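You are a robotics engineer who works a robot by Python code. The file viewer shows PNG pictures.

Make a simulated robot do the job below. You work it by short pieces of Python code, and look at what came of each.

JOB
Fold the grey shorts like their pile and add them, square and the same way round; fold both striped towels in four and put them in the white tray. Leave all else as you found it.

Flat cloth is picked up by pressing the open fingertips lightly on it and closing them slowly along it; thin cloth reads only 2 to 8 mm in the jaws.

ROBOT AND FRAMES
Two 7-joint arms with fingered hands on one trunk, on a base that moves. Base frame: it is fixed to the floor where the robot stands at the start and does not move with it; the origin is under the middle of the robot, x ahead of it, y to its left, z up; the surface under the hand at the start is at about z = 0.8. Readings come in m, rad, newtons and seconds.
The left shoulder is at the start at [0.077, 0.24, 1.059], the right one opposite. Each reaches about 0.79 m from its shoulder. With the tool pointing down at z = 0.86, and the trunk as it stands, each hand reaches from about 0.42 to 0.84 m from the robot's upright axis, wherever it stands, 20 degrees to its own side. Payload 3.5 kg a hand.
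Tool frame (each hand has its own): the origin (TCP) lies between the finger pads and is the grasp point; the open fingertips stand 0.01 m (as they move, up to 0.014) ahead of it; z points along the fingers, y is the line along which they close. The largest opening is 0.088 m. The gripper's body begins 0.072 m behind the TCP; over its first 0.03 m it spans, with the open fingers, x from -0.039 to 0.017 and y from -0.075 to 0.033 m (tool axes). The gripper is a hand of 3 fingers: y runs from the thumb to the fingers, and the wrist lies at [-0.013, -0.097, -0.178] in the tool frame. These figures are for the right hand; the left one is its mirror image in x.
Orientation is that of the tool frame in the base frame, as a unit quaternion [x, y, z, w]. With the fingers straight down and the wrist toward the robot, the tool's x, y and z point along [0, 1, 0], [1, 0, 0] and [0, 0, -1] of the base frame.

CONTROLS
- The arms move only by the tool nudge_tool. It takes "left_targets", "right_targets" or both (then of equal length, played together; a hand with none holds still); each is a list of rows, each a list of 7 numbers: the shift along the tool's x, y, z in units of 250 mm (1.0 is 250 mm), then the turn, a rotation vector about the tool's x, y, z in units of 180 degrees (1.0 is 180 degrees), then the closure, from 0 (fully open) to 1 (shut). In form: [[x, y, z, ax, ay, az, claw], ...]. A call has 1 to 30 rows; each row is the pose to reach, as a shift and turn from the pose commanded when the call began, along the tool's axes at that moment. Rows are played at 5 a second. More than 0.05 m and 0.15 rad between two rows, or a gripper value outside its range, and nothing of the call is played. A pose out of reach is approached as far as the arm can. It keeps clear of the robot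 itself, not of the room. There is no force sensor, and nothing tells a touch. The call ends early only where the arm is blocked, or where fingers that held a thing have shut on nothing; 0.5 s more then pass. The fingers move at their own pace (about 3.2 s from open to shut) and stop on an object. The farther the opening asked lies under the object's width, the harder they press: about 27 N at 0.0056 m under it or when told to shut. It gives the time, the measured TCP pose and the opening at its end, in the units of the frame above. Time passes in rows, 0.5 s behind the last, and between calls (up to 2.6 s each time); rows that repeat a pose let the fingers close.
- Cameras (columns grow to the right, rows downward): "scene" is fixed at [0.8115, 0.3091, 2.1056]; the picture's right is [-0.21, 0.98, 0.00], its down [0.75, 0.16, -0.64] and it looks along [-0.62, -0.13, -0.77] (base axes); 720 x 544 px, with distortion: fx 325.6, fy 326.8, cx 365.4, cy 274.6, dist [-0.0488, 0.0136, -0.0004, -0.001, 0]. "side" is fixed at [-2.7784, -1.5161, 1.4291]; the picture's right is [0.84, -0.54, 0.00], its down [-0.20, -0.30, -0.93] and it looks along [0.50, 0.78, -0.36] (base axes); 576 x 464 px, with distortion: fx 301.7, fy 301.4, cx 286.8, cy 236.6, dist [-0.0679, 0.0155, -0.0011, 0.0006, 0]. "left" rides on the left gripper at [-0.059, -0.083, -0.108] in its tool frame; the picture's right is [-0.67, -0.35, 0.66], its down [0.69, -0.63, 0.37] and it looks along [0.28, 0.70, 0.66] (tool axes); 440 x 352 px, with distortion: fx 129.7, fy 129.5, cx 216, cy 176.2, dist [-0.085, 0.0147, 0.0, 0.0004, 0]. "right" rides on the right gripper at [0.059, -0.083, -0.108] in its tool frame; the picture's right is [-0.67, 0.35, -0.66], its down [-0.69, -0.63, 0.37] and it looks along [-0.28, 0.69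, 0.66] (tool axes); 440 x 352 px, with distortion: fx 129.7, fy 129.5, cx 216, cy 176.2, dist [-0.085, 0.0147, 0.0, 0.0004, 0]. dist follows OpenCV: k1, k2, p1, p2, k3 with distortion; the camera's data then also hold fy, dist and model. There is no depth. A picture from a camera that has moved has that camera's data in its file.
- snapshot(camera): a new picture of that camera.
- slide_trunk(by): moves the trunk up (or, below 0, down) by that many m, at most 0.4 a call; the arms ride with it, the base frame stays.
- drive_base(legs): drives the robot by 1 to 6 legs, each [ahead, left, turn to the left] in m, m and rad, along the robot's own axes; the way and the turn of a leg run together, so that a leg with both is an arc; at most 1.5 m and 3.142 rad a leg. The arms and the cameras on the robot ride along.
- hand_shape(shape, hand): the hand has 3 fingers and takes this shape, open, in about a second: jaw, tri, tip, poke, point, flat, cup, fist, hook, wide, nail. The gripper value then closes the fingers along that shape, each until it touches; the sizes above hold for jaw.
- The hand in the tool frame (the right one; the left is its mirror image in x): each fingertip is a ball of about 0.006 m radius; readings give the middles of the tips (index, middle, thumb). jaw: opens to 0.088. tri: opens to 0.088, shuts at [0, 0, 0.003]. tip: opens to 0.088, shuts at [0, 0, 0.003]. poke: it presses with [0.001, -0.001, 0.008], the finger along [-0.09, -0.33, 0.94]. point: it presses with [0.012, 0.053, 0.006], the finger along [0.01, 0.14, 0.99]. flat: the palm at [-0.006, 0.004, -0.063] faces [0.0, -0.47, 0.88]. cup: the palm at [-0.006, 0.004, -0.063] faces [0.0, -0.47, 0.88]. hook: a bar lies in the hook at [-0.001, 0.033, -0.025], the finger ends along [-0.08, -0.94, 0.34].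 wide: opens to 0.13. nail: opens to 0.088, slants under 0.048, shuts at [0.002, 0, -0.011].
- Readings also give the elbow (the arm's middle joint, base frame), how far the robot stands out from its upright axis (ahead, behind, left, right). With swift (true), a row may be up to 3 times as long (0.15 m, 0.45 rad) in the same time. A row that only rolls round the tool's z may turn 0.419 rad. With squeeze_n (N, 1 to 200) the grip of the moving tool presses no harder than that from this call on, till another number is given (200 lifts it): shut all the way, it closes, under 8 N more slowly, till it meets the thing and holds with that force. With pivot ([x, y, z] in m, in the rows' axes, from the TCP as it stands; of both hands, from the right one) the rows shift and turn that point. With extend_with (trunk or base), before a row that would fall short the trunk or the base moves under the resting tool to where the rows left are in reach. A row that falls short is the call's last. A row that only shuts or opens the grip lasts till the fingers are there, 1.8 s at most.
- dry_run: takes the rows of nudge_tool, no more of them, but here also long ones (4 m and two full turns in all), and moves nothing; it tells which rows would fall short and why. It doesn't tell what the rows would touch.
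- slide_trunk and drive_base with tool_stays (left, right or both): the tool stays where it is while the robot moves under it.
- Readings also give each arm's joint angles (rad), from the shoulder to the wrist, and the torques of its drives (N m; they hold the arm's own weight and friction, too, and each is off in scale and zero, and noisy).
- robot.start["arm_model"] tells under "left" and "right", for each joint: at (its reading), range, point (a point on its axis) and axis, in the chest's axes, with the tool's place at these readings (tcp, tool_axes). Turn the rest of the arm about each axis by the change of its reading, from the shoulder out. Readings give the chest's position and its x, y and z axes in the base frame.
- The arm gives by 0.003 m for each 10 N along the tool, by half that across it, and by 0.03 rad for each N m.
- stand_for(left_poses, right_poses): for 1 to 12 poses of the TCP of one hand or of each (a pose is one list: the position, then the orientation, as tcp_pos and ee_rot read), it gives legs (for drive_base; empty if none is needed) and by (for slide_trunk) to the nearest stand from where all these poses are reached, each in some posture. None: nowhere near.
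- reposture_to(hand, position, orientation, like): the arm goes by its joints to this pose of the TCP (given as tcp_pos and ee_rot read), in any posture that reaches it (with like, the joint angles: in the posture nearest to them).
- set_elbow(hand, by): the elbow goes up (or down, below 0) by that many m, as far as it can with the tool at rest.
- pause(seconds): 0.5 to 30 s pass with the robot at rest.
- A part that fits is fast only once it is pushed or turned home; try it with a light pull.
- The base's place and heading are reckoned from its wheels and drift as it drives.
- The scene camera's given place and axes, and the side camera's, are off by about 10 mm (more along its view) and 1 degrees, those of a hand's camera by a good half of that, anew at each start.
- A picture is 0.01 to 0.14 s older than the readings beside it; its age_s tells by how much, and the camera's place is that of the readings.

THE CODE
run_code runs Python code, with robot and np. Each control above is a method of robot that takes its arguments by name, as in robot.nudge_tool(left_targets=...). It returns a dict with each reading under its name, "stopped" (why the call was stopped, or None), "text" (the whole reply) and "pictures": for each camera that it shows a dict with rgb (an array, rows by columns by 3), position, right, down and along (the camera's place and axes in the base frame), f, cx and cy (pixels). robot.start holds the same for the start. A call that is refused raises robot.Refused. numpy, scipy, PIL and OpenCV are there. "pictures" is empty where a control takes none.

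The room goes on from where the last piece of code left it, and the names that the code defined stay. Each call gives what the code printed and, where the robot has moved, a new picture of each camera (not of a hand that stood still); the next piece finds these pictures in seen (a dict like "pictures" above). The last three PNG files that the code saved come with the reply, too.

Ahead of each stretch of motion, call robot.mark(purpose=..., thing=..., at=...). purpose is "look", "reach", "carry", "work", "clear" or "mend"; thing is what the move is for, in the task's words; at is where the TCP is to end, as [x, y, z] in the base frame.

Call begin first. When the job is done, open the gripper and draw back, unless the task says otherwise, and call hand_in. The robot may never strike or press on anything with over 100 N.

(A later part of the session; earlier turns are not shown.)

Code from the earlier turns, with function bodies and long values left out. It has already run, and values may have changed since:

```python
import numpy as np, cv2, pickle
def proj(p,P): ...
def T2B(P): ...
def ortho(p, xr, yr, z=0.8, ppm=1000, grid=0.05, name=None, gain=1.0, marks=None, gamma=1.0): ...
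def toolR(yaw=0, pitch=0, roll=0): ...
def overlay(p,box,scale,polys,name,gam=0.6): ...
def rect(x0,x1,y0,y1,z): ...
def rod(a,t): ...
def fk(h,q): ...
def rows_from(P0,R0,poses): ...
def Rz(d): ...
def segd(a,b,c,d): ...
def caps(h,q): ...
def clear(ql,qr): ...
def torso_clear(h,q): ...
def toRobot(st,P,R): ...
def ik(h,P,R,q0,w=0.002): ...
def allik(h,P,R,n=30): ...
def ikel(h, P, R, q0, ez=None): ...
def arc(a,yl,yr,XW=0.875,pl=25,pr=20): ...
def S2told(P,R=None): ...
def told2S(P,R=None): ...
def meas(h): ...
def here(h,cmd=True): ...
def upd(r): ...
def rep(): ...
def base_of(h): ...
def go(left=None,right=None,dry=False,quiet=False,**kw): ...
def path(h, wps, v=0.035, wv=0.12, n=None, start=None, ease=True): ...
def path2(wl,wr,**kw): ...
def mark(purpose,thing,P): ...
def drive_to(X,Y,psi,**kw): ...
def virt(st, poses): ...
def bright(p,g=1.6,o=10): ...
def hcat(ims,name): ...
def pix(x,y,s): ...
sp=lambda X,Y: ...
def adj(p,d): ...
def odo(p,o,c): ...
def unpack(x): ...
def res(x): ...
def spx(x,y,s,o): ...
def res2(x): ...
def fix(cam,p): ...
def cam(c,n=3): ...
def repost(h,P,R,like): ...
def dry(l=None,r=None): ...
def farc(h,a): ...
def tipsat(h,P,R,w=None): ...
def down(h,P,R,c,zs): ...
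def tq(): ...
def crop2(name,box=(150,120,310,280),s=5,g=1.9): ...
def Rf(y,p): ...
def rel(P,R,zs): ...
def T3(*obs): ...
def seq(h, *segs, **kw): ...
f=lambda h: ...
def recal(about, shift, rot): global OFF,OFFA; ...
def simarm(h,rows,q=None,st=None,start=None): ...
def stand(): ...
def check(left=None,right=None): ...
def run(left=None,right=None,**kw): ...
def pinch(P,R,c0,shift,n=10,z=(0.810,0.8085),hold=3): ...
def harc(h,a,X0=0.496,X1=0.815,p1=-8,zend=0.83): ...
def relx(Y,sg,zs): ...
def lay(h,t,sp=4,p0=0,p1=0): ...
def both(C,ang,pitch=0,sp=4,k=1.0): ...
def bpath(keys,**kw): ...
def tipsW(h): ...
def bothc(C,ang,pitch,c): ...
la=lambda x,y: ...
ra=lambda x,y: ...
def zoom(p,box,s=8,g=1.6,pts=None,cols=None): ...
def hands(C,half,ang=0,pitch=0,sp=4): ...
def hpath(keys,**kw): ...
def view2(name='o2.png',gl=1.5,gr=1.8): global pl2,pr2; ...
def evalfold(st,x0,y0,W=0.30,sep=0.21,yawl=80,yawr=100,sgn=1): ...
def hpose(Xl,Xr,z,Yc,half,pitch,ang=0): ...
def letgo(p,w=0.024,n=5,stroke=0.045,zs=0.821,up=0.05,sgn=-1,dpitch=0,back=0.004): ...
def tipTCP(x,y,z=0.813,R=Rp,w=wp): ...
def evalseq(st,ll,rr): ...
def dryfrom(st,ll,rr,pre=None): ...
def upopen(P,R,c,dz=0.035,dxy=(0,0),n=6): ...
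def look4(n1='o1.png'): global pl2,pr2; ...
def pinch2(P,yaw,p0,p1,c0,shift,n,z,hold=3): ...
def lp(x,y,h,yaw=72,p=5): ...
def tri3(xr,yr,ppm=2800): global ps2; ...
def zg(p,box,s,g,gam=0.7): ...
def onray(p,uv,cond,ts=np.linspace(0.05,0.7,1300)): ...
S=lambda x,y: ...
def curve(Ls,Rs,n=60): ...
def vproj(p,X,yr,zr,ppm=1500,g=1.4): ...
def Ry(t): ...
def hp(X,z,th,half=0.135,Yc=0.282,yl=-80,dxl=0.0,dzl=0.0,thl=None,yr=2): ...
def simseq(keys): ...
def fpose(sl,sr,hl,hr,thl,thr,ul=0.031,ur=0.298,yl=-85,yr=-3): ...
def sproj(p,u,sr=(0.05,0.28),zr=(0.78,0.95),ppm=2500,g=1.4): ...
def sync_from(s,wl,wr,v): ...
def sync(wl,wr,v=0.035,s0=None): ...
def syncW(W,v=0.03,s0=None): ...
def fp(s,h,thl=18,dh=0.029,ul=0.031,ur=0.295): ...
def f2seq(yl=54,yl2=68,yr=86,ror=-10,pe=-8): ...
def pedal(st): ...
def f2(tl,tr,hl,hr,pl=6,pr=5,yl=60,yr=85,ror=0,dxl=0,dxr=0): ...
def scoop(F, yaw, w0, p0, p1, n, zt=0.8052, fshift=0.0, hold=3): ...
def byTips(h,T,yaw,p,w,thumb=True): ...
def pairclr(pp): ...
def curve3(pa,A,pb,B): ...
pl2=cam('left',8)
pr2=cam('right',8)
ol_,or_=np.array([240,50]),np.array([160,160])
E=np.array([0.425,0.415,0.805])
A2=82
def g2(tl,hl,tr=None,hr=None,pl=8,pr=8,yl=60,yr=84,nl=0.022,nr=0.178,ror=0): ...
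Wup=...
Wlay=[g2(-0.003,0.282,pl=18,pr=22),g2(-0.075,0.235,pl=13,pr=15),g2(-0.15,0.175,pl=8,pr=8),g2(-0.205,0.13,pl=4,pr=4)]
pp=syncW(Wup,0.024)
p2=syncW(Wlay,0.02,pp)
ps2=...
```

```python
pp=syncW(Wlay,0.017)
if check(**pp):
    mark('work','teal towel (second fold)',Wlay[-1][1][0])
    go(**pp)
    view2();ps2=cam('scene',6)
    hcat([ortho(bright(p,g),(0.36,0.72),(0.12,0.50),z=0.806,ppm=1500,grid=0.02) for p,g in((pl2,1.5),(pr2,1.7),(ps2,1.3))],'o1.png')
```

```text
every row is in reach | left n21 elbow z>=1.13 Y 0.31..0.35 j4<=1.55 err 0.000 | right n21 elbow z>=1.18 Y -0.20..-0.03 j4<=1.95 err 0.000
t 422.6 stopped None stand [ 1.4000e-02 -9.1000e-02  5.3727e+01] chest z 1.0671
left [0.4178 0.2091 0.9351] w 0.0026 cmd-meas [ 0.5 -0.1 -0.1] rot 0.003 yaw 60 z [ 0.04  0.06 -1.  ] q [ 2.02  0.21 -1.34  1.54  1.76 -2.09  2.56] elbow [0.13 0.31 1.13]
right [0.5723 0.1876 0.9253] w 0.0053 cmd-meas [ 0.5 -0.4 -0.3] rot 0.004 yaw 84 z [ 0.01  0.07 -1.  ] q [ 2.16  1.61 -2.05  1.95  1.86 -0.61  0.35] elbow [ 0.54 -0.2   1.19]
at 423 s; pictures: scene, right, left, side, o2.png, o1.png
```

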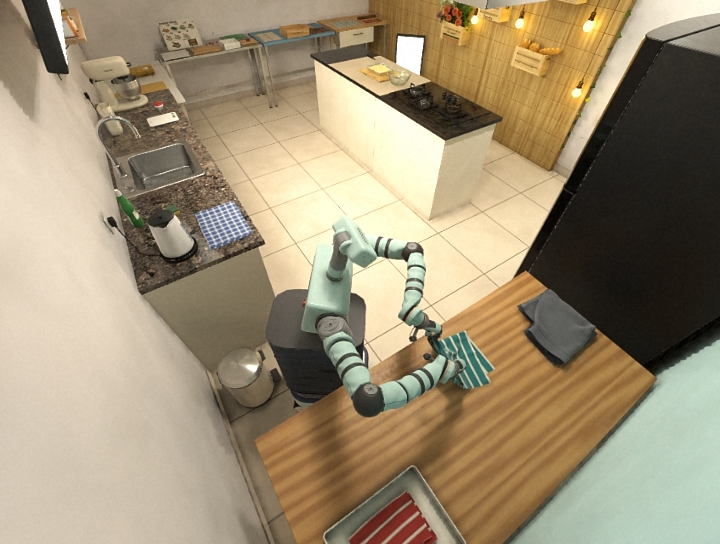

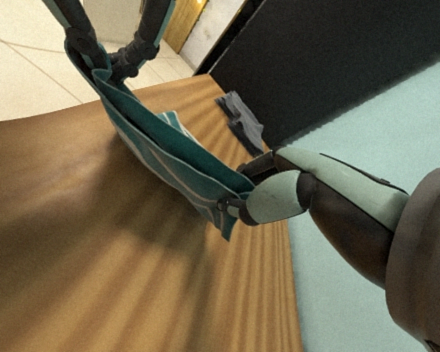

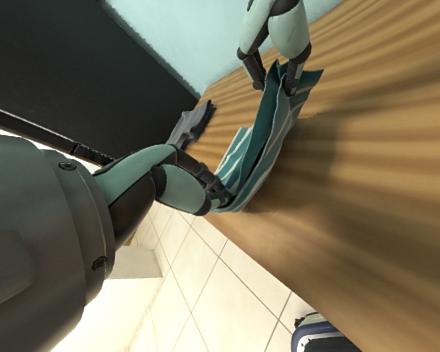

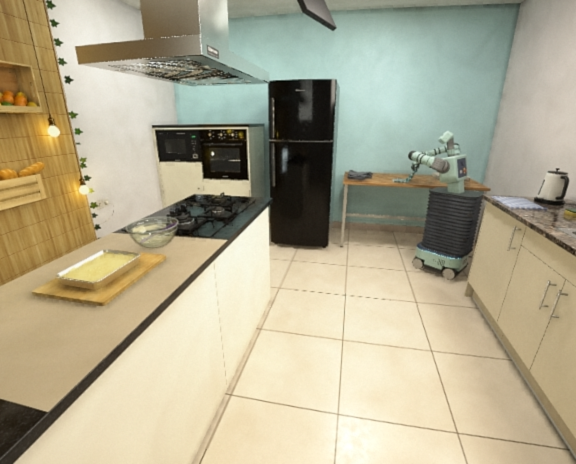

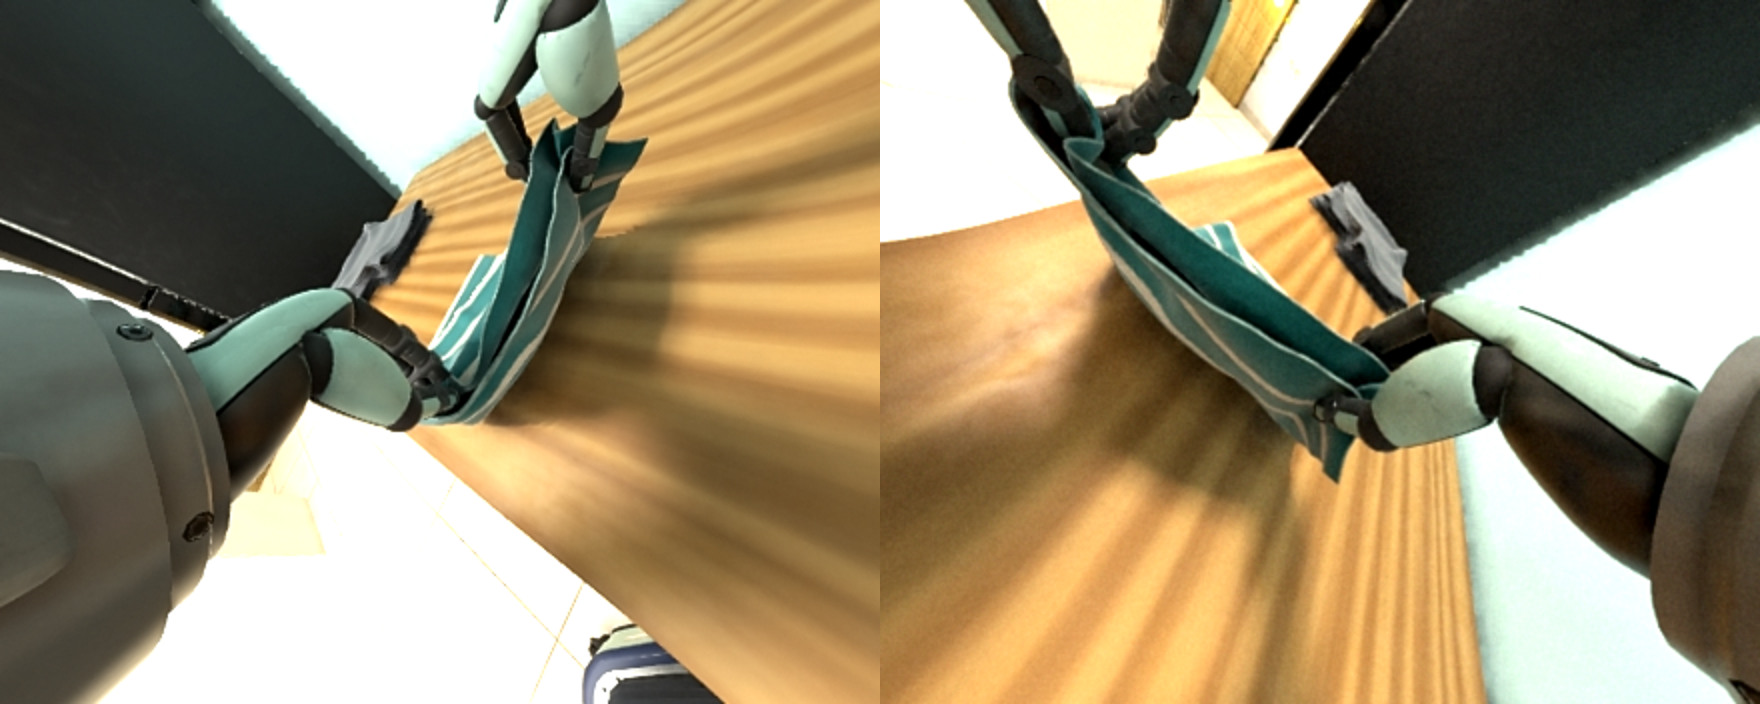

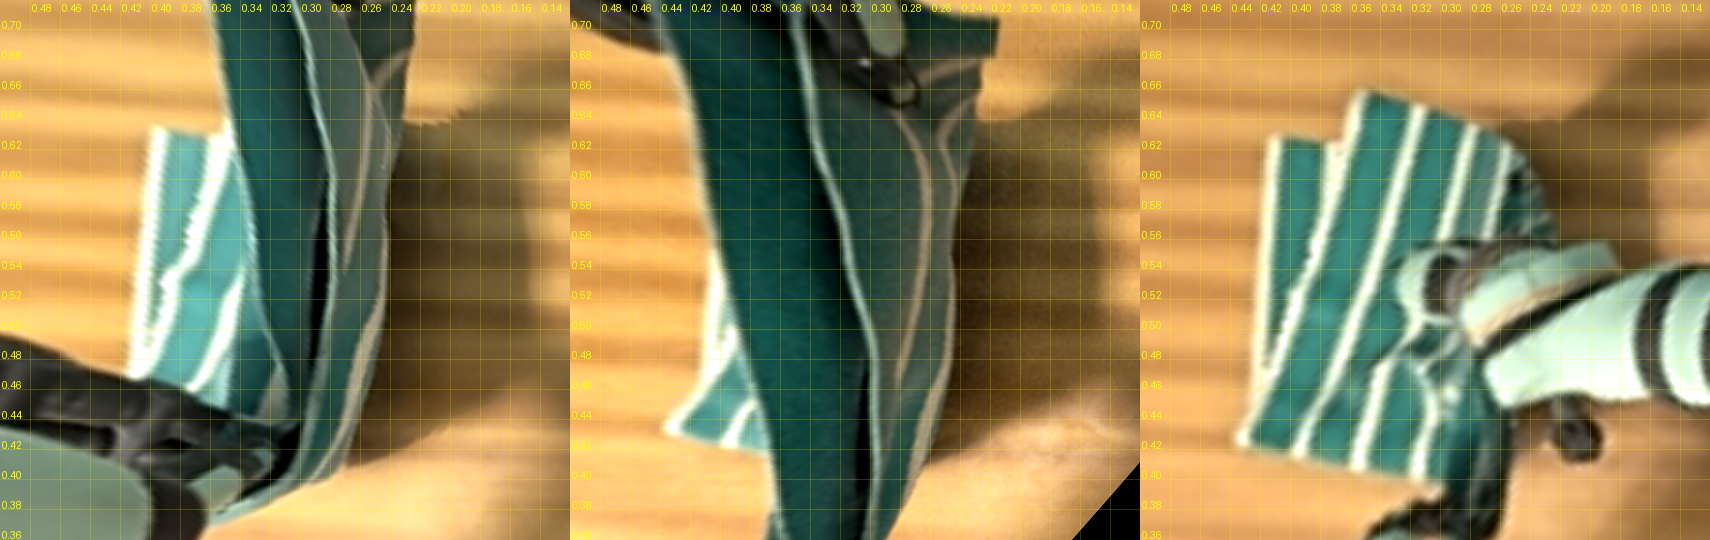

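```python
W=[g2(-0.238,0.08,-0.228,0.07,6,8,58,84),g2(-0.268,0.025,-0.254,0.02,7,12,57,83)]
pp=syncW(W,0.016)
T0=W[-1][1][0]+W[-1][1][1]@np.array([0,-0.006,0.002]);T0[2]=0.8085;print(T0)
rr=pp['right']+path('right',[byTips('right',T0,83,14,0.0)],n=2,start=pp['right'][-1])
rr+=[byTips('right',T0,83,14+8*i/7,0.045*i/7) for i in range(1,8)]
ll=pp['left']+[pp['left'][-1]]*(len(rr)-len(pp['left']))
print(pairclr(dict(left=ll,right=rr)))
if check(ll,rr):
    mark('mend','teal towel, far right corner (even out the layers)',rr[-1][0])
    go(ll,rr)
    view2();ps2=cam('scene',6)
    hcat([ortho(bright(p,g),(0.36,0.70),(0.08,0.48),z=0.806,ppm=1450,grid=0.02) for p,g in((pl2,1.5),(pr2,1.7),(ps2,1.3))],'o1.png')
    hcat([zg(pl2,(200,40,340,200),6,1.7,0.65),zg(pr2,(140,120,280,280),6,2.0,0.6)],'o3.png')
```

```text
[0.56525319 0.13328668 0.8085    ]
0.03199978976255388
every row is in reach | left n18 elbow z>=1.07 Y 0.27..0.31 j4<=1.60 err 0.000 | right n18 elbow z>=1.09 Y -0.25..-0.20 j4<=2.11 err 0.000
t 426.7 stopped None stand [ 1.4000e-02 -9.2000e-02  5.3727e+01] chest z 1.0671
left [0.4093 0.1468 0.8301] w 0.0026 cmd-meas [ 0.2 -0.3 -0.1] rot 0.005 yaw 57 z [ 0.07  0.11 -0.99] q [ 1.92  0.01 -1.53  1.56  1.57 -2.04  2.75] elbow [0.16 0.27 1.07]
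right [0.568  0.1589 0.8212] w 0.0419 cmd-meas [ 0.3 -0.1 -0.2] rot 0.005 yaw 83 z [ 0.05  0.37 -0.93] q [ 1.04  1.68 -1.25  2.07  0.2  -0.2   1.46] elbow [ 0.55 -0.25  1.09]
at 427 s; pictures: scene, right, left, side, o2.png, o1.png, o3.png
```

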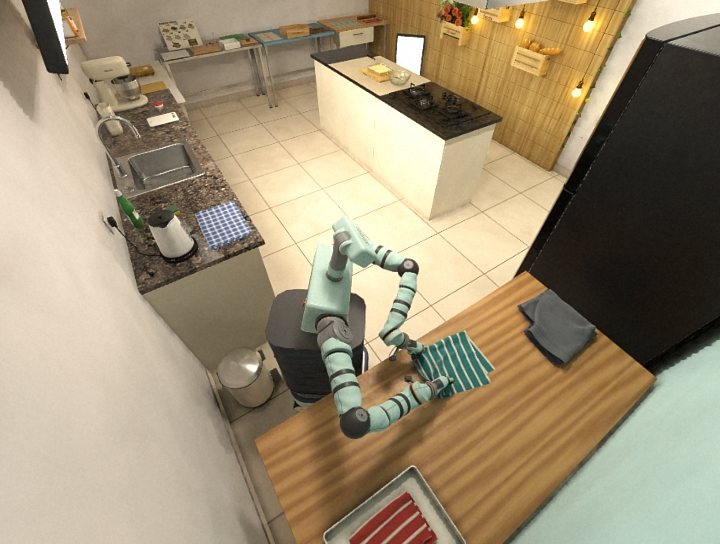

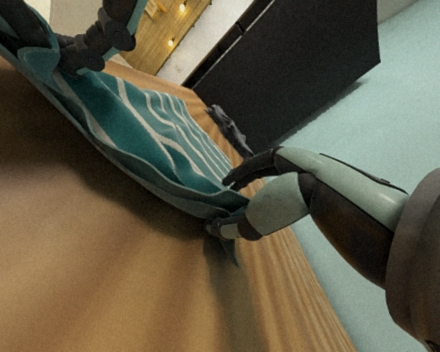

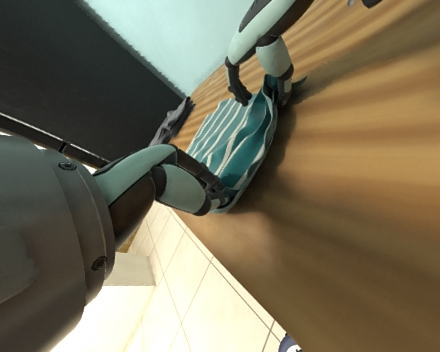

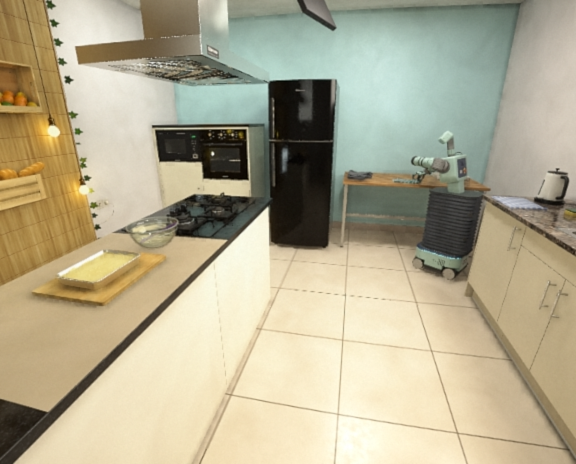

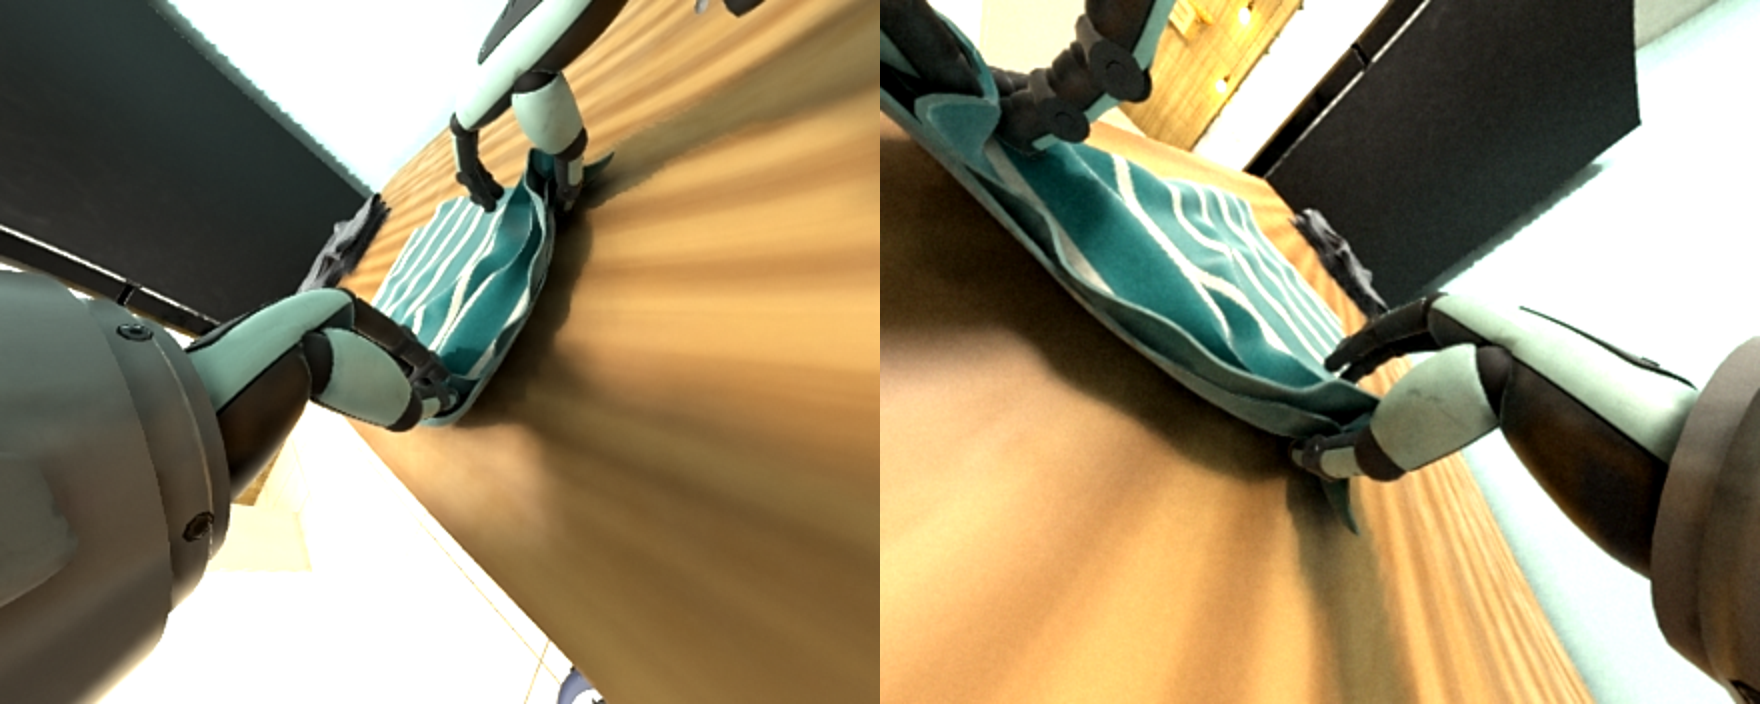

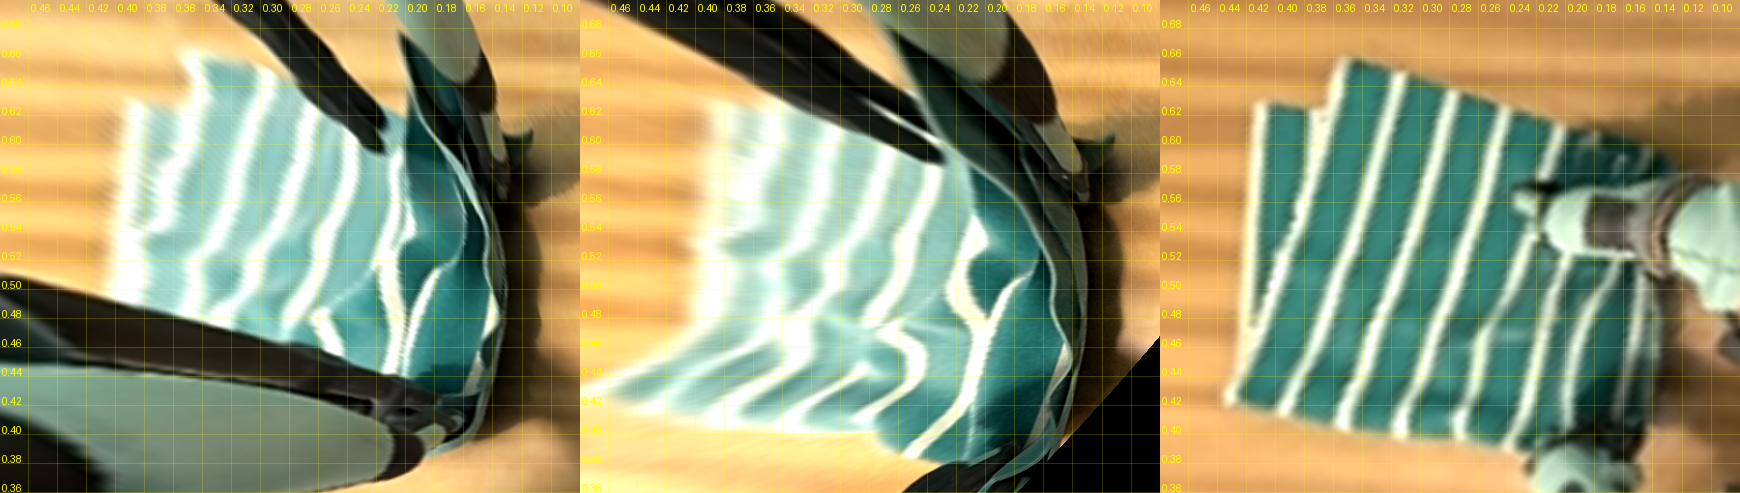

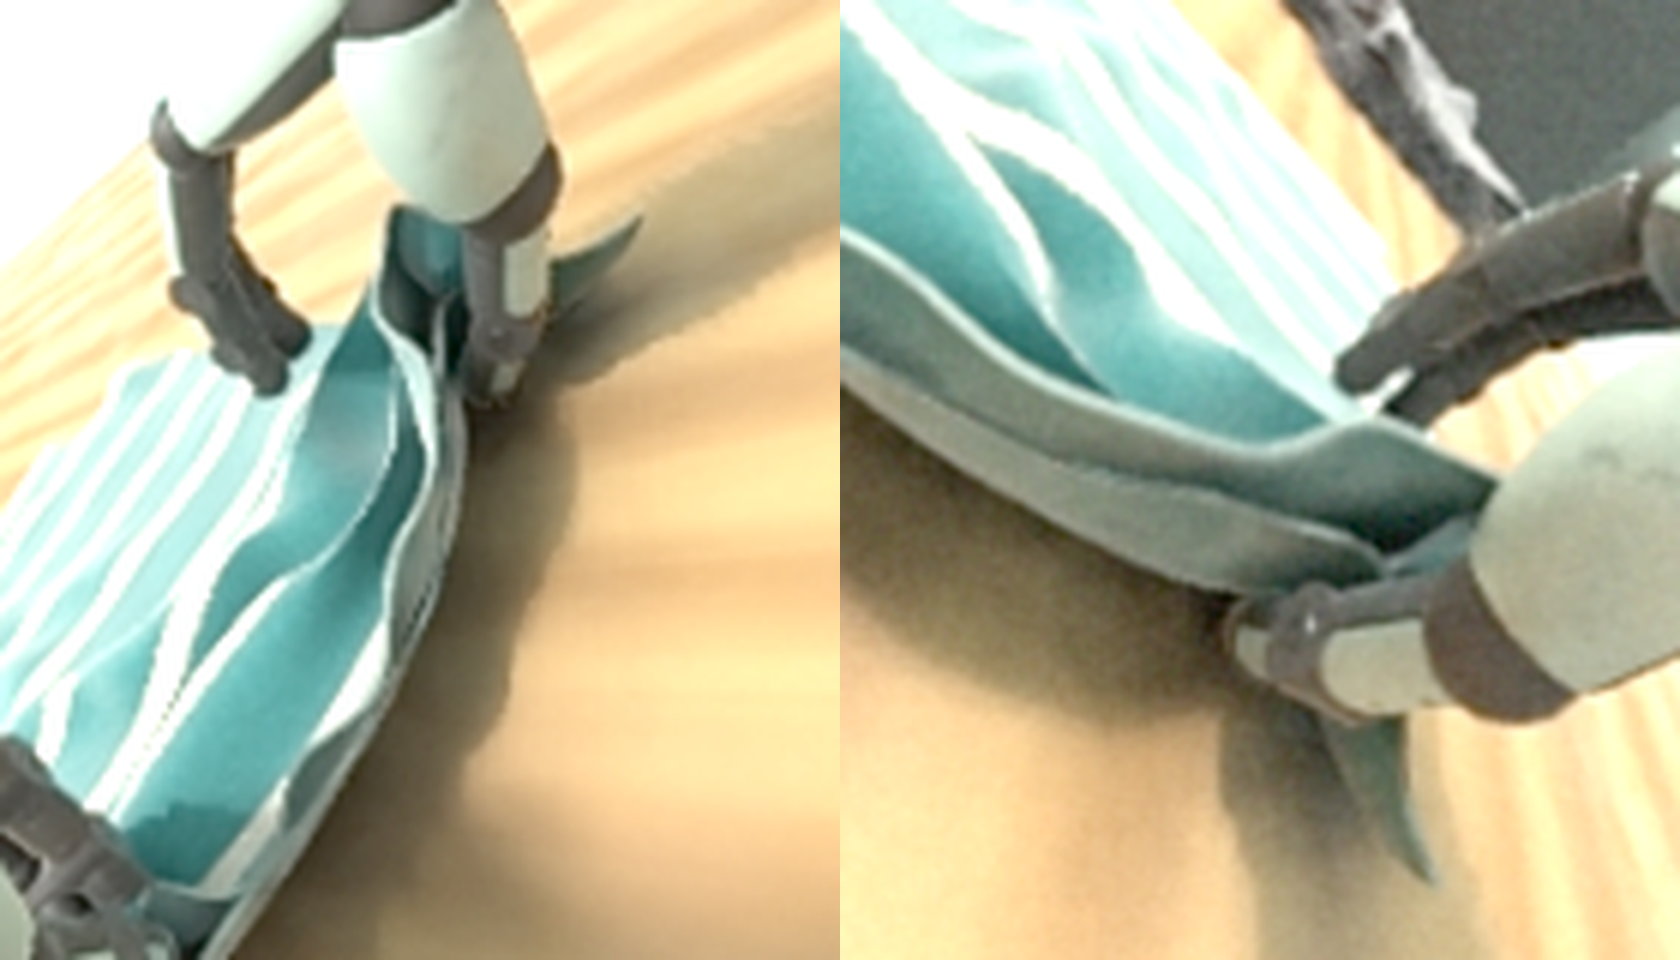

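```python
def two(F,T,p,roll=0,z=0.806):
    # fingers' middle at F, thumb at T (xy); mean tip height z
    F=np.array(F,float);T=np.array(T,float);v=F-T;yaw=np.rad2deg(np.arctan2(v[1],v[0]));w=np.linalg.norm(v)-0.012
    R=toolR(yaw,p,roll);return (np.r_[(F+T)/2,z]-R@np.array([-0.001,0,0.0025]),R,1-max(w,0)/0.088)
for F,ro in [((0.622,0.409),0),((0.622,0.409),-6),((0.622,0.409),-12)]:
    s0=two(F,(0.647,0.349),0,ro);s1=two(F,(0.625,0.394),0,ro)
    rr=path('right',[byTips('right',(0.562,0.098,0.812),83,20,0.05),byTips('right',(0.565,0.10,0.86),85,12,0.055),(s0[0]+[0,0,0.04],s0[1],s0[2]),s0,s1])
    o=simarm('right',rr)
    print(F,ro,round(max(a[1] for a in o),4),np.round(o[-1][0],2),dry(None,rr))
```

```text
(0.622, 0.409) 0 0.0128 [ 1.63  0.49 -1.31  0.2   2.46 -1.18 -0.67] right hand would fall short: row 11, 12, 13, 14, 15 (row 11: the arm is stretched; short by 0.01 m and 0.052 rad
(0.622, 0.409) -6 0.0004 [ 1.59  0.61 -1.27  0.48  2.21 -1.03 -0.55] every row is in reach
(0.622, 0.409) -12 0.0004 [ 1.58  0.7  -1.33  0.72  2.02 -0.88 -0.42] every row is in reach
at 427 s; pictures: scene, side
```

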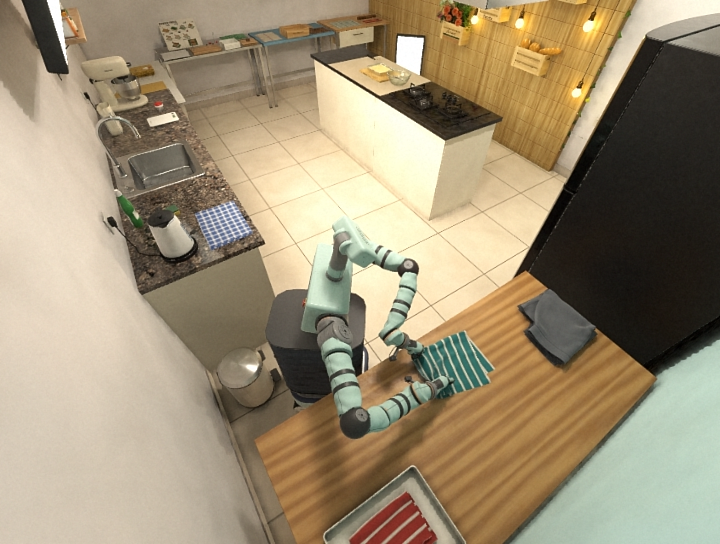

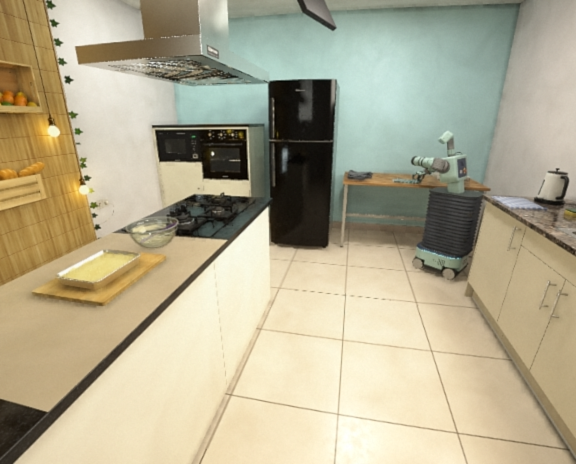

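```python
s0=two((0.622,0.409),(0.647,0.349),0,-8)
wr=[byTips('right',(0.561,0.098,0.812),83,20,0.05),byTips('right',(0.563,0.10,0.858),85,14,0.053),(np.array([0.60,0.26,0.885]),toolR(100,6,-4),s0[2]),(s0[0]+[0,0,0.035],s0[1],s0[2])]
rr=seq('right',(wr[:1],0.012),(wr[1:],0.03))
ll=path('left',[(np.array([0.409,0.140,0.818]),toolR(57,7),1)],n=5)
if check(ll+[ll[-1]]*(len(rr)-5),rr):
    mark('mend','teal towel, far left corners (even out the layers)',s0[0])
    go(ll,rr)
    view2();ps2=cam('scene',5)
    tp=tipsat('right',s0[0],s0[1])
    hcat([ortho(bright(p,g),(0.56,0.69),(0.30,0.45),z=0.804,ppm=4200,grid=0.01,marks=list(tp[:,:2])) for p,g in((pr2,1.5),(ps2,1.3))],'o1.png')
```

```text
every row is in reach | left n16 elbow z>=1.06 Y 0.27..0.27 j4<=1.58 err 0.000 | right n16 elbow z>=1.04 Y -0.27..0.04 j4<=2.17 err 0.000
t 431.3 stopped None stand [ 1.5000e-02 -9.1000e-02  5.3727e+01] chest z 1.0664
left [0.4089 0.1402 0.8181] w 0.0026 cmd-meas [ 0.1 -0.2 -0.1] rot 0.005 yaw 57 z [ 0.07  0.11 -0.99] q [ 1.91 -0.02 -1.55  1.55  1.56 -2.04  2.76] elbow [0.16 0.26 1.06]
right [0.6338 0.3782 0.8432] w 0.0536 cmd-meas [-0.5  0.3  0.1] rot 0.003 yaw 112 z [ 0.13  0.05 -0.99] q [ 1.65  0.73 -1.4   0.57  2.48 -1.12 -0.77] elbow [0.51 0.04 1.06]
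at 431 s; pictures: scene, right, left, side, o2.png, o1.png
```

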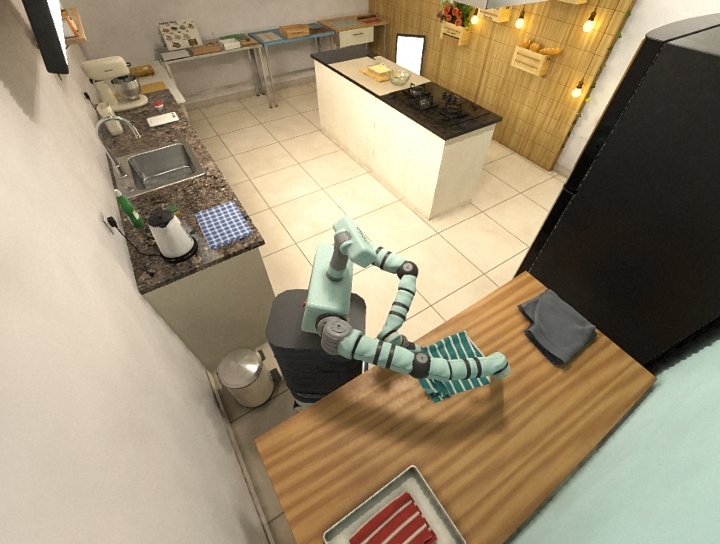

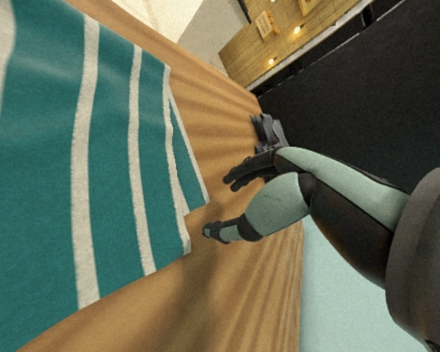

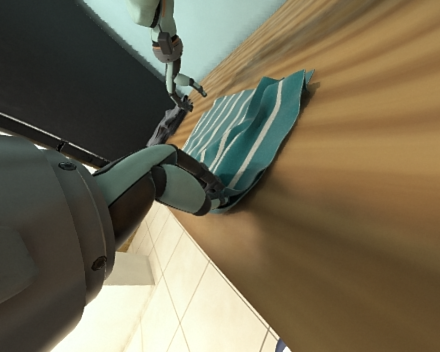

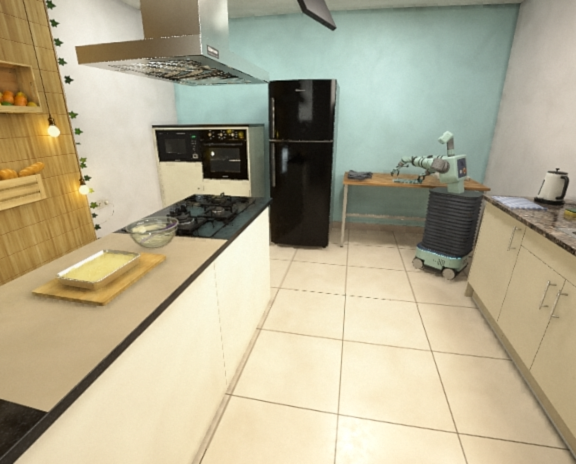

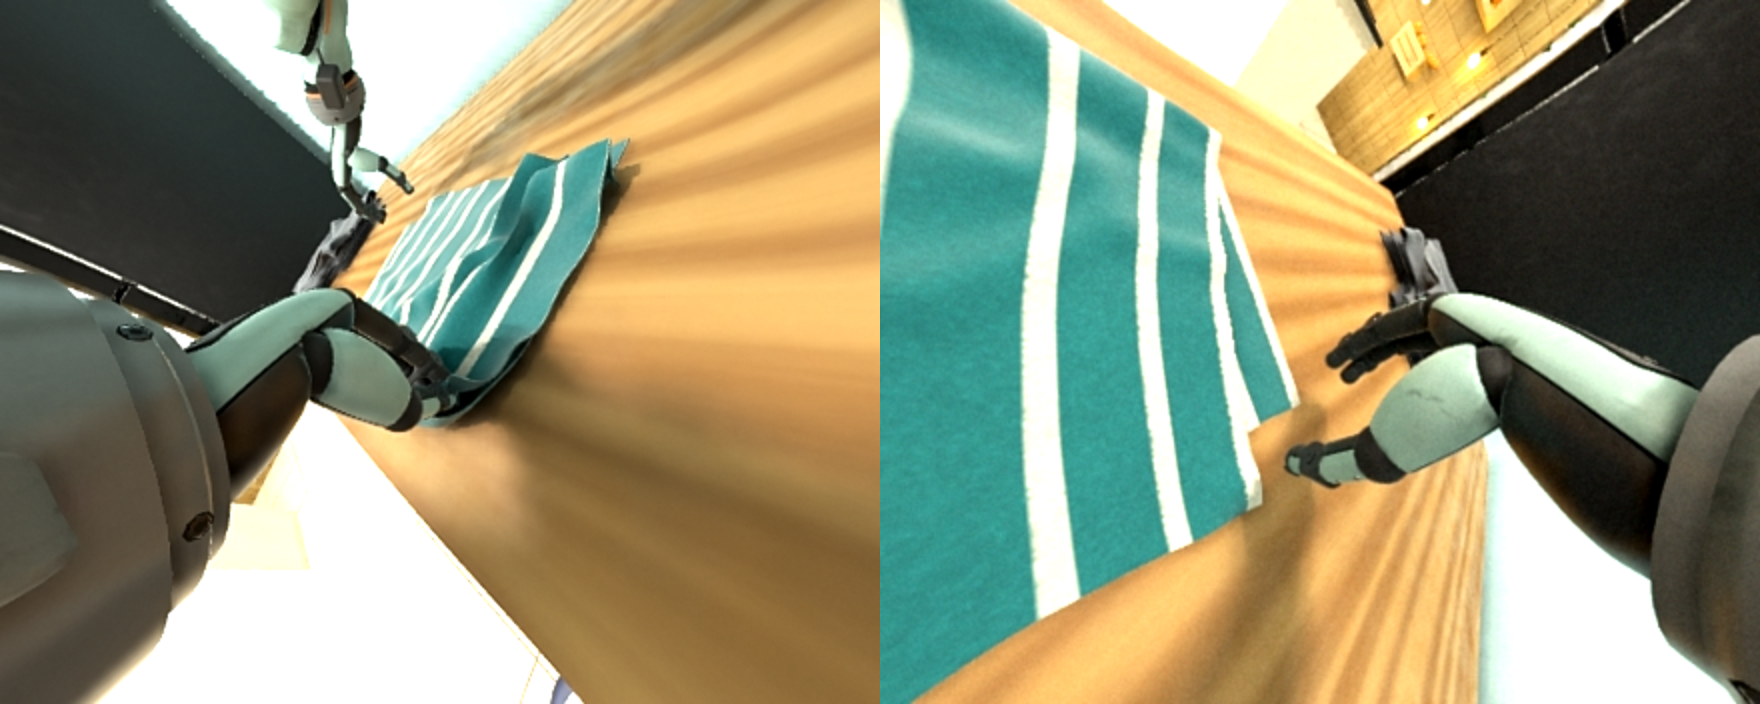

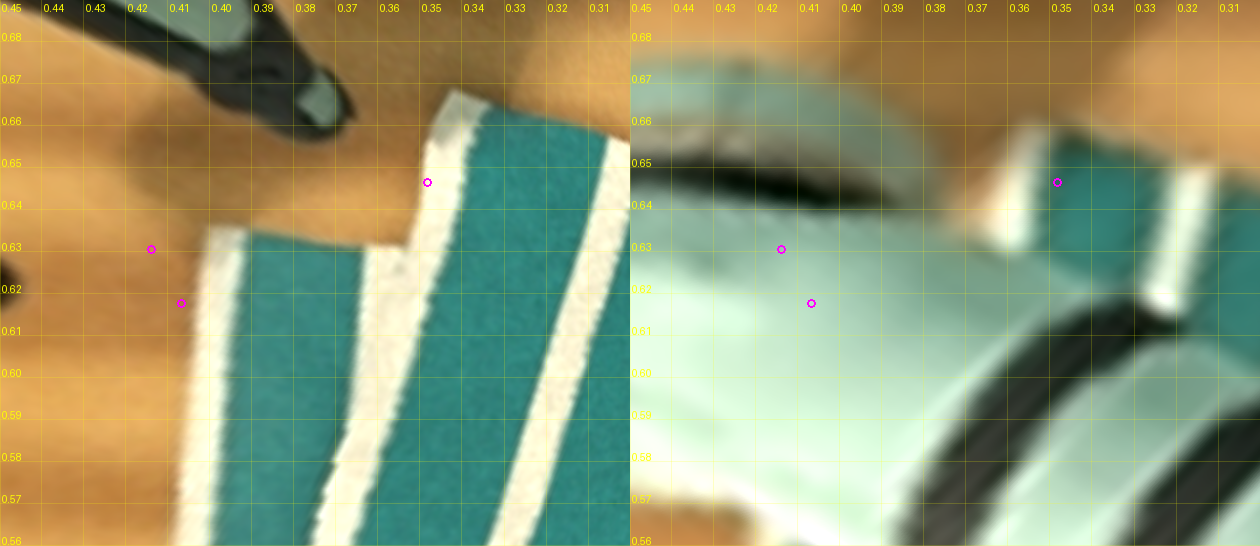

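```python
F=np.array([0.623,0.3985]);T0=np.array([0.653,0.3375]);T1=np.array([0.630,0.380])
s0=two(F,T0,0.5,-8,0.8062)
rr=path('right',[(s0[0]+[0,0,0.014],s0[1],s0[2])],n=3)+[(s0[0]+[0,0,dz],s0[1],s0[2]) for dz in (0.007,0.002,0.0)]
rr+=[two(F,T0+(T1-T0)*i/14,0.5+1.0*i/14,-8,0.8062+0.0005*i/14) for i in range(1,15)]
rr+=[rr[-1]]
print(np.round(tipsat('right',s0[0],s0[1]),4))
if check(None,rr):
    mark('mend','teal towel, far left corners (even out the layers)',rr[-1][0])
    go(right=rr)
    view2();ps2=cam('scene',5)
    hcat([ortho(bright(p,g),(0.36,0.70),(0.08,0.48),z=0.806,ppm=1450,grid=0.02) for p,g in((pl2,1.5),(pr2,1.7),(ps2,1.3))],'o1.png')
```

```text
[[0.6195 0.3947 0.804 ]
 [0.632  0.4027 0.806 ]
 [0.6519 0.3381 0.8054]]
every row is in reach | right n21 elbow z>=1.03 Y 0.03..0.05 j4<=0.58 err 0.000
t 436.0 stopped None stand [ 1.4000e-02 -9.0000e-02  5.3727e+01] chest z 1.0664
left [0.4087 0.1403 0.8181] w 0.0026 cmd-meas [ 0.3 -0.3 -0.1] rot 0.005 yaw 57 z [ 0.07  0.11 -0.99] q [ 1.91 -0.02 -1.55  1.54  1.56 -2.04  2.76] elbow [0.16 0.26 1.06]
right [0.6256 0.3889 0.8099] w 0.0061 cmd-meas [-0.3 -0.2 -0.9] rot 0.004 yaw 111 z [ 0.12  0.07 -0.99] q [ 1.57  0.66 -1.27  0.51  2.35 -1.07 -0.79] elbow [0.5  0.05 1.03]
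at 436 s; pictures: scene, right, side, o2.png, o1.png
```

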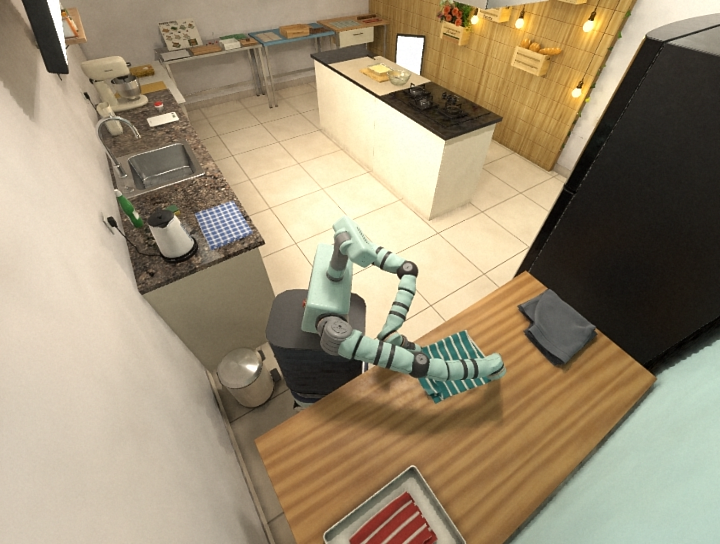

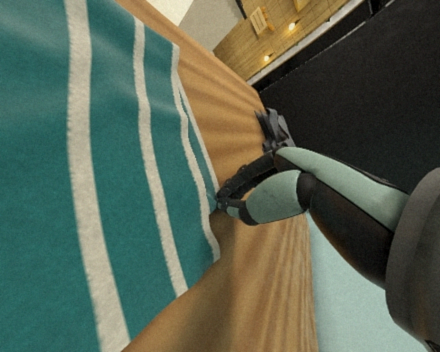

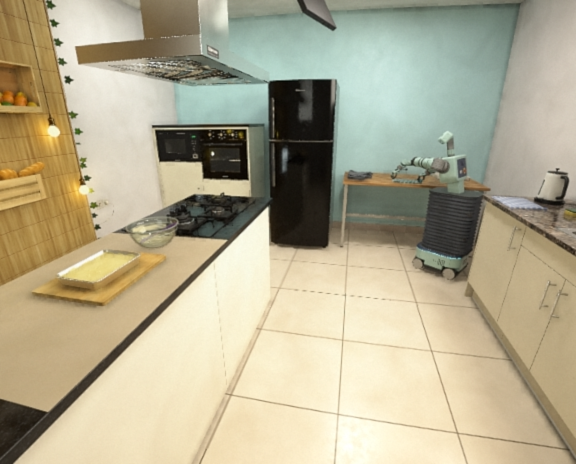

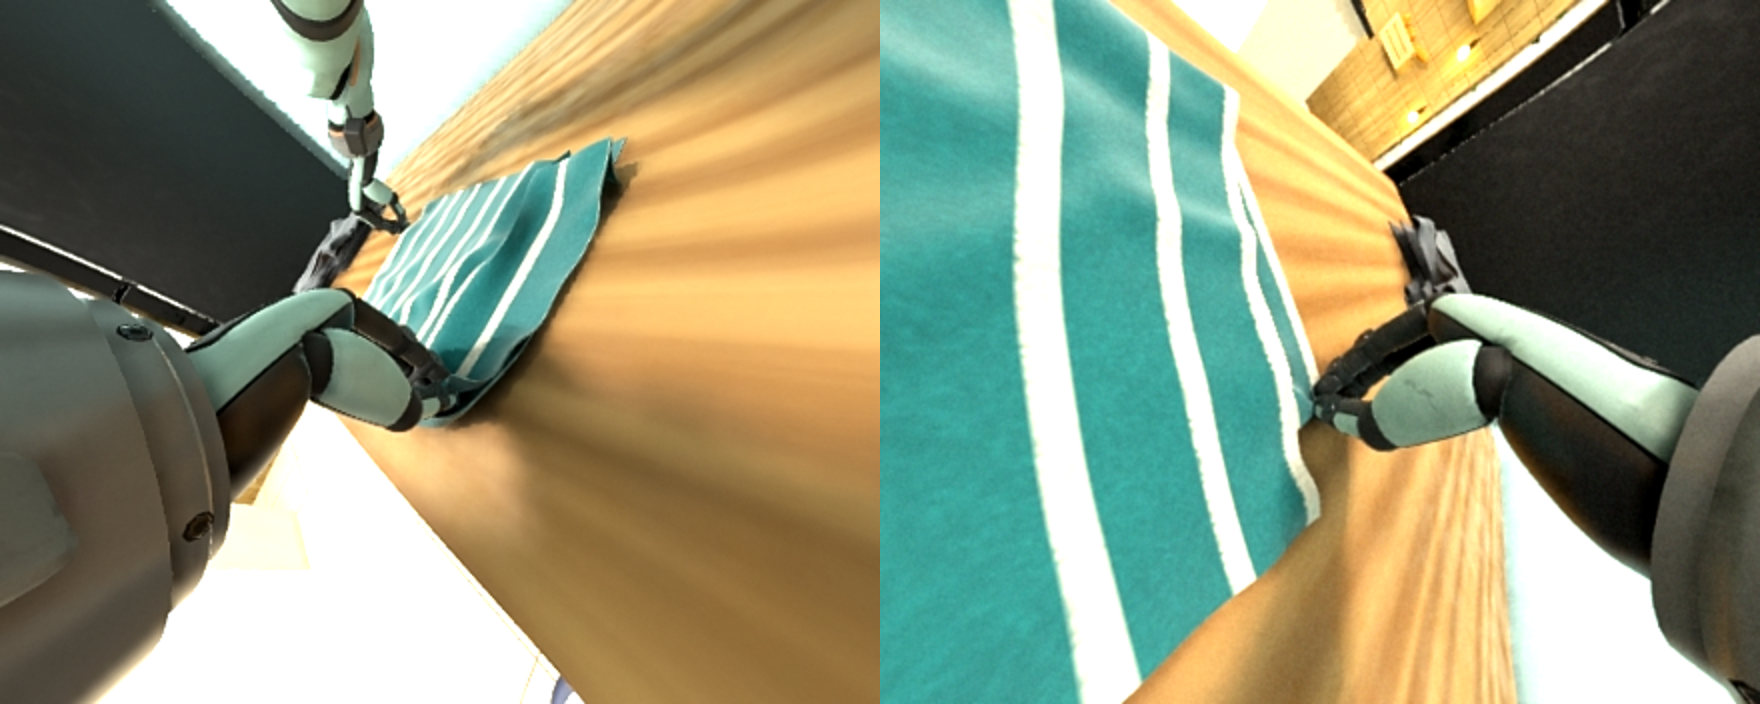

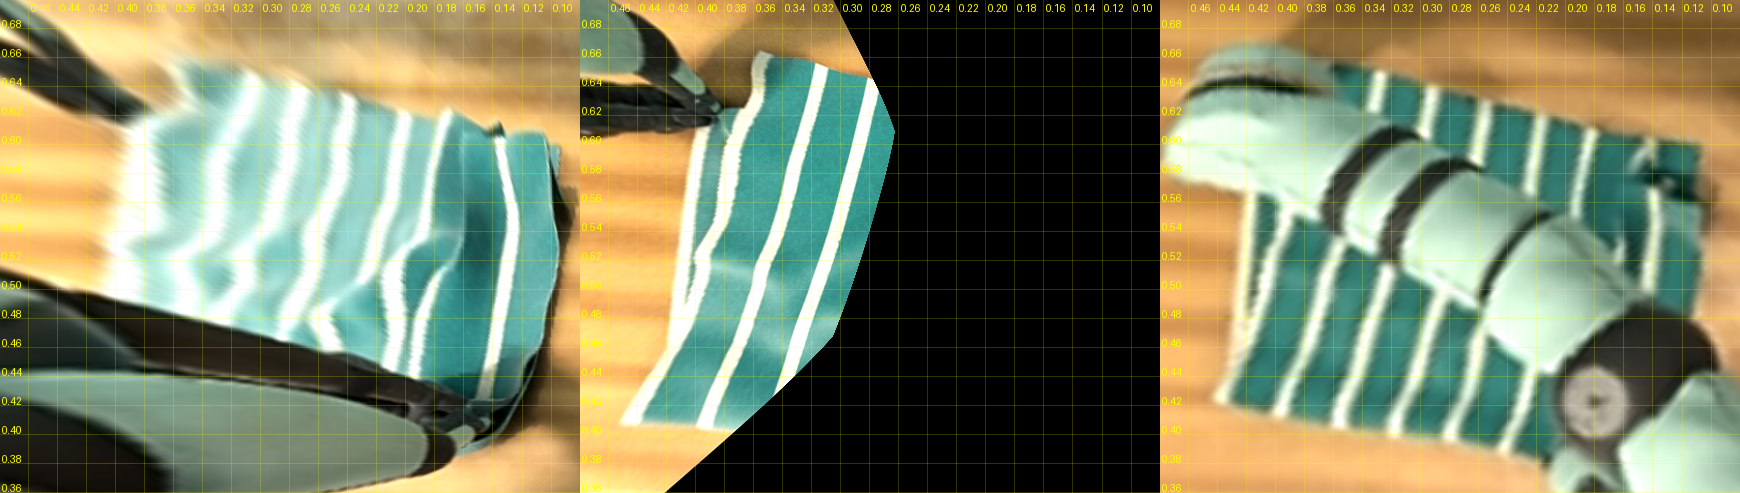

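```python
pr2=cam('right',8);pl2=cam('left',8);ps2=cam('scene',8)
hcat([zg(pr2,(170,180,260,310),7,1.6,0.8),zg(pl2,(180,80,240,130),14,1.3,0.9)],'o1.png')
hcat([ortho(bright(p,g),(0.58,0.69),(0.28,0.42),z=0.803,ppm=5000,grid=0.01) for p,g in((pr2,1.4),(ps2,1.3))],'o2.png')
```

```text
at 436 s; pictures: o1.png, o2.png
```

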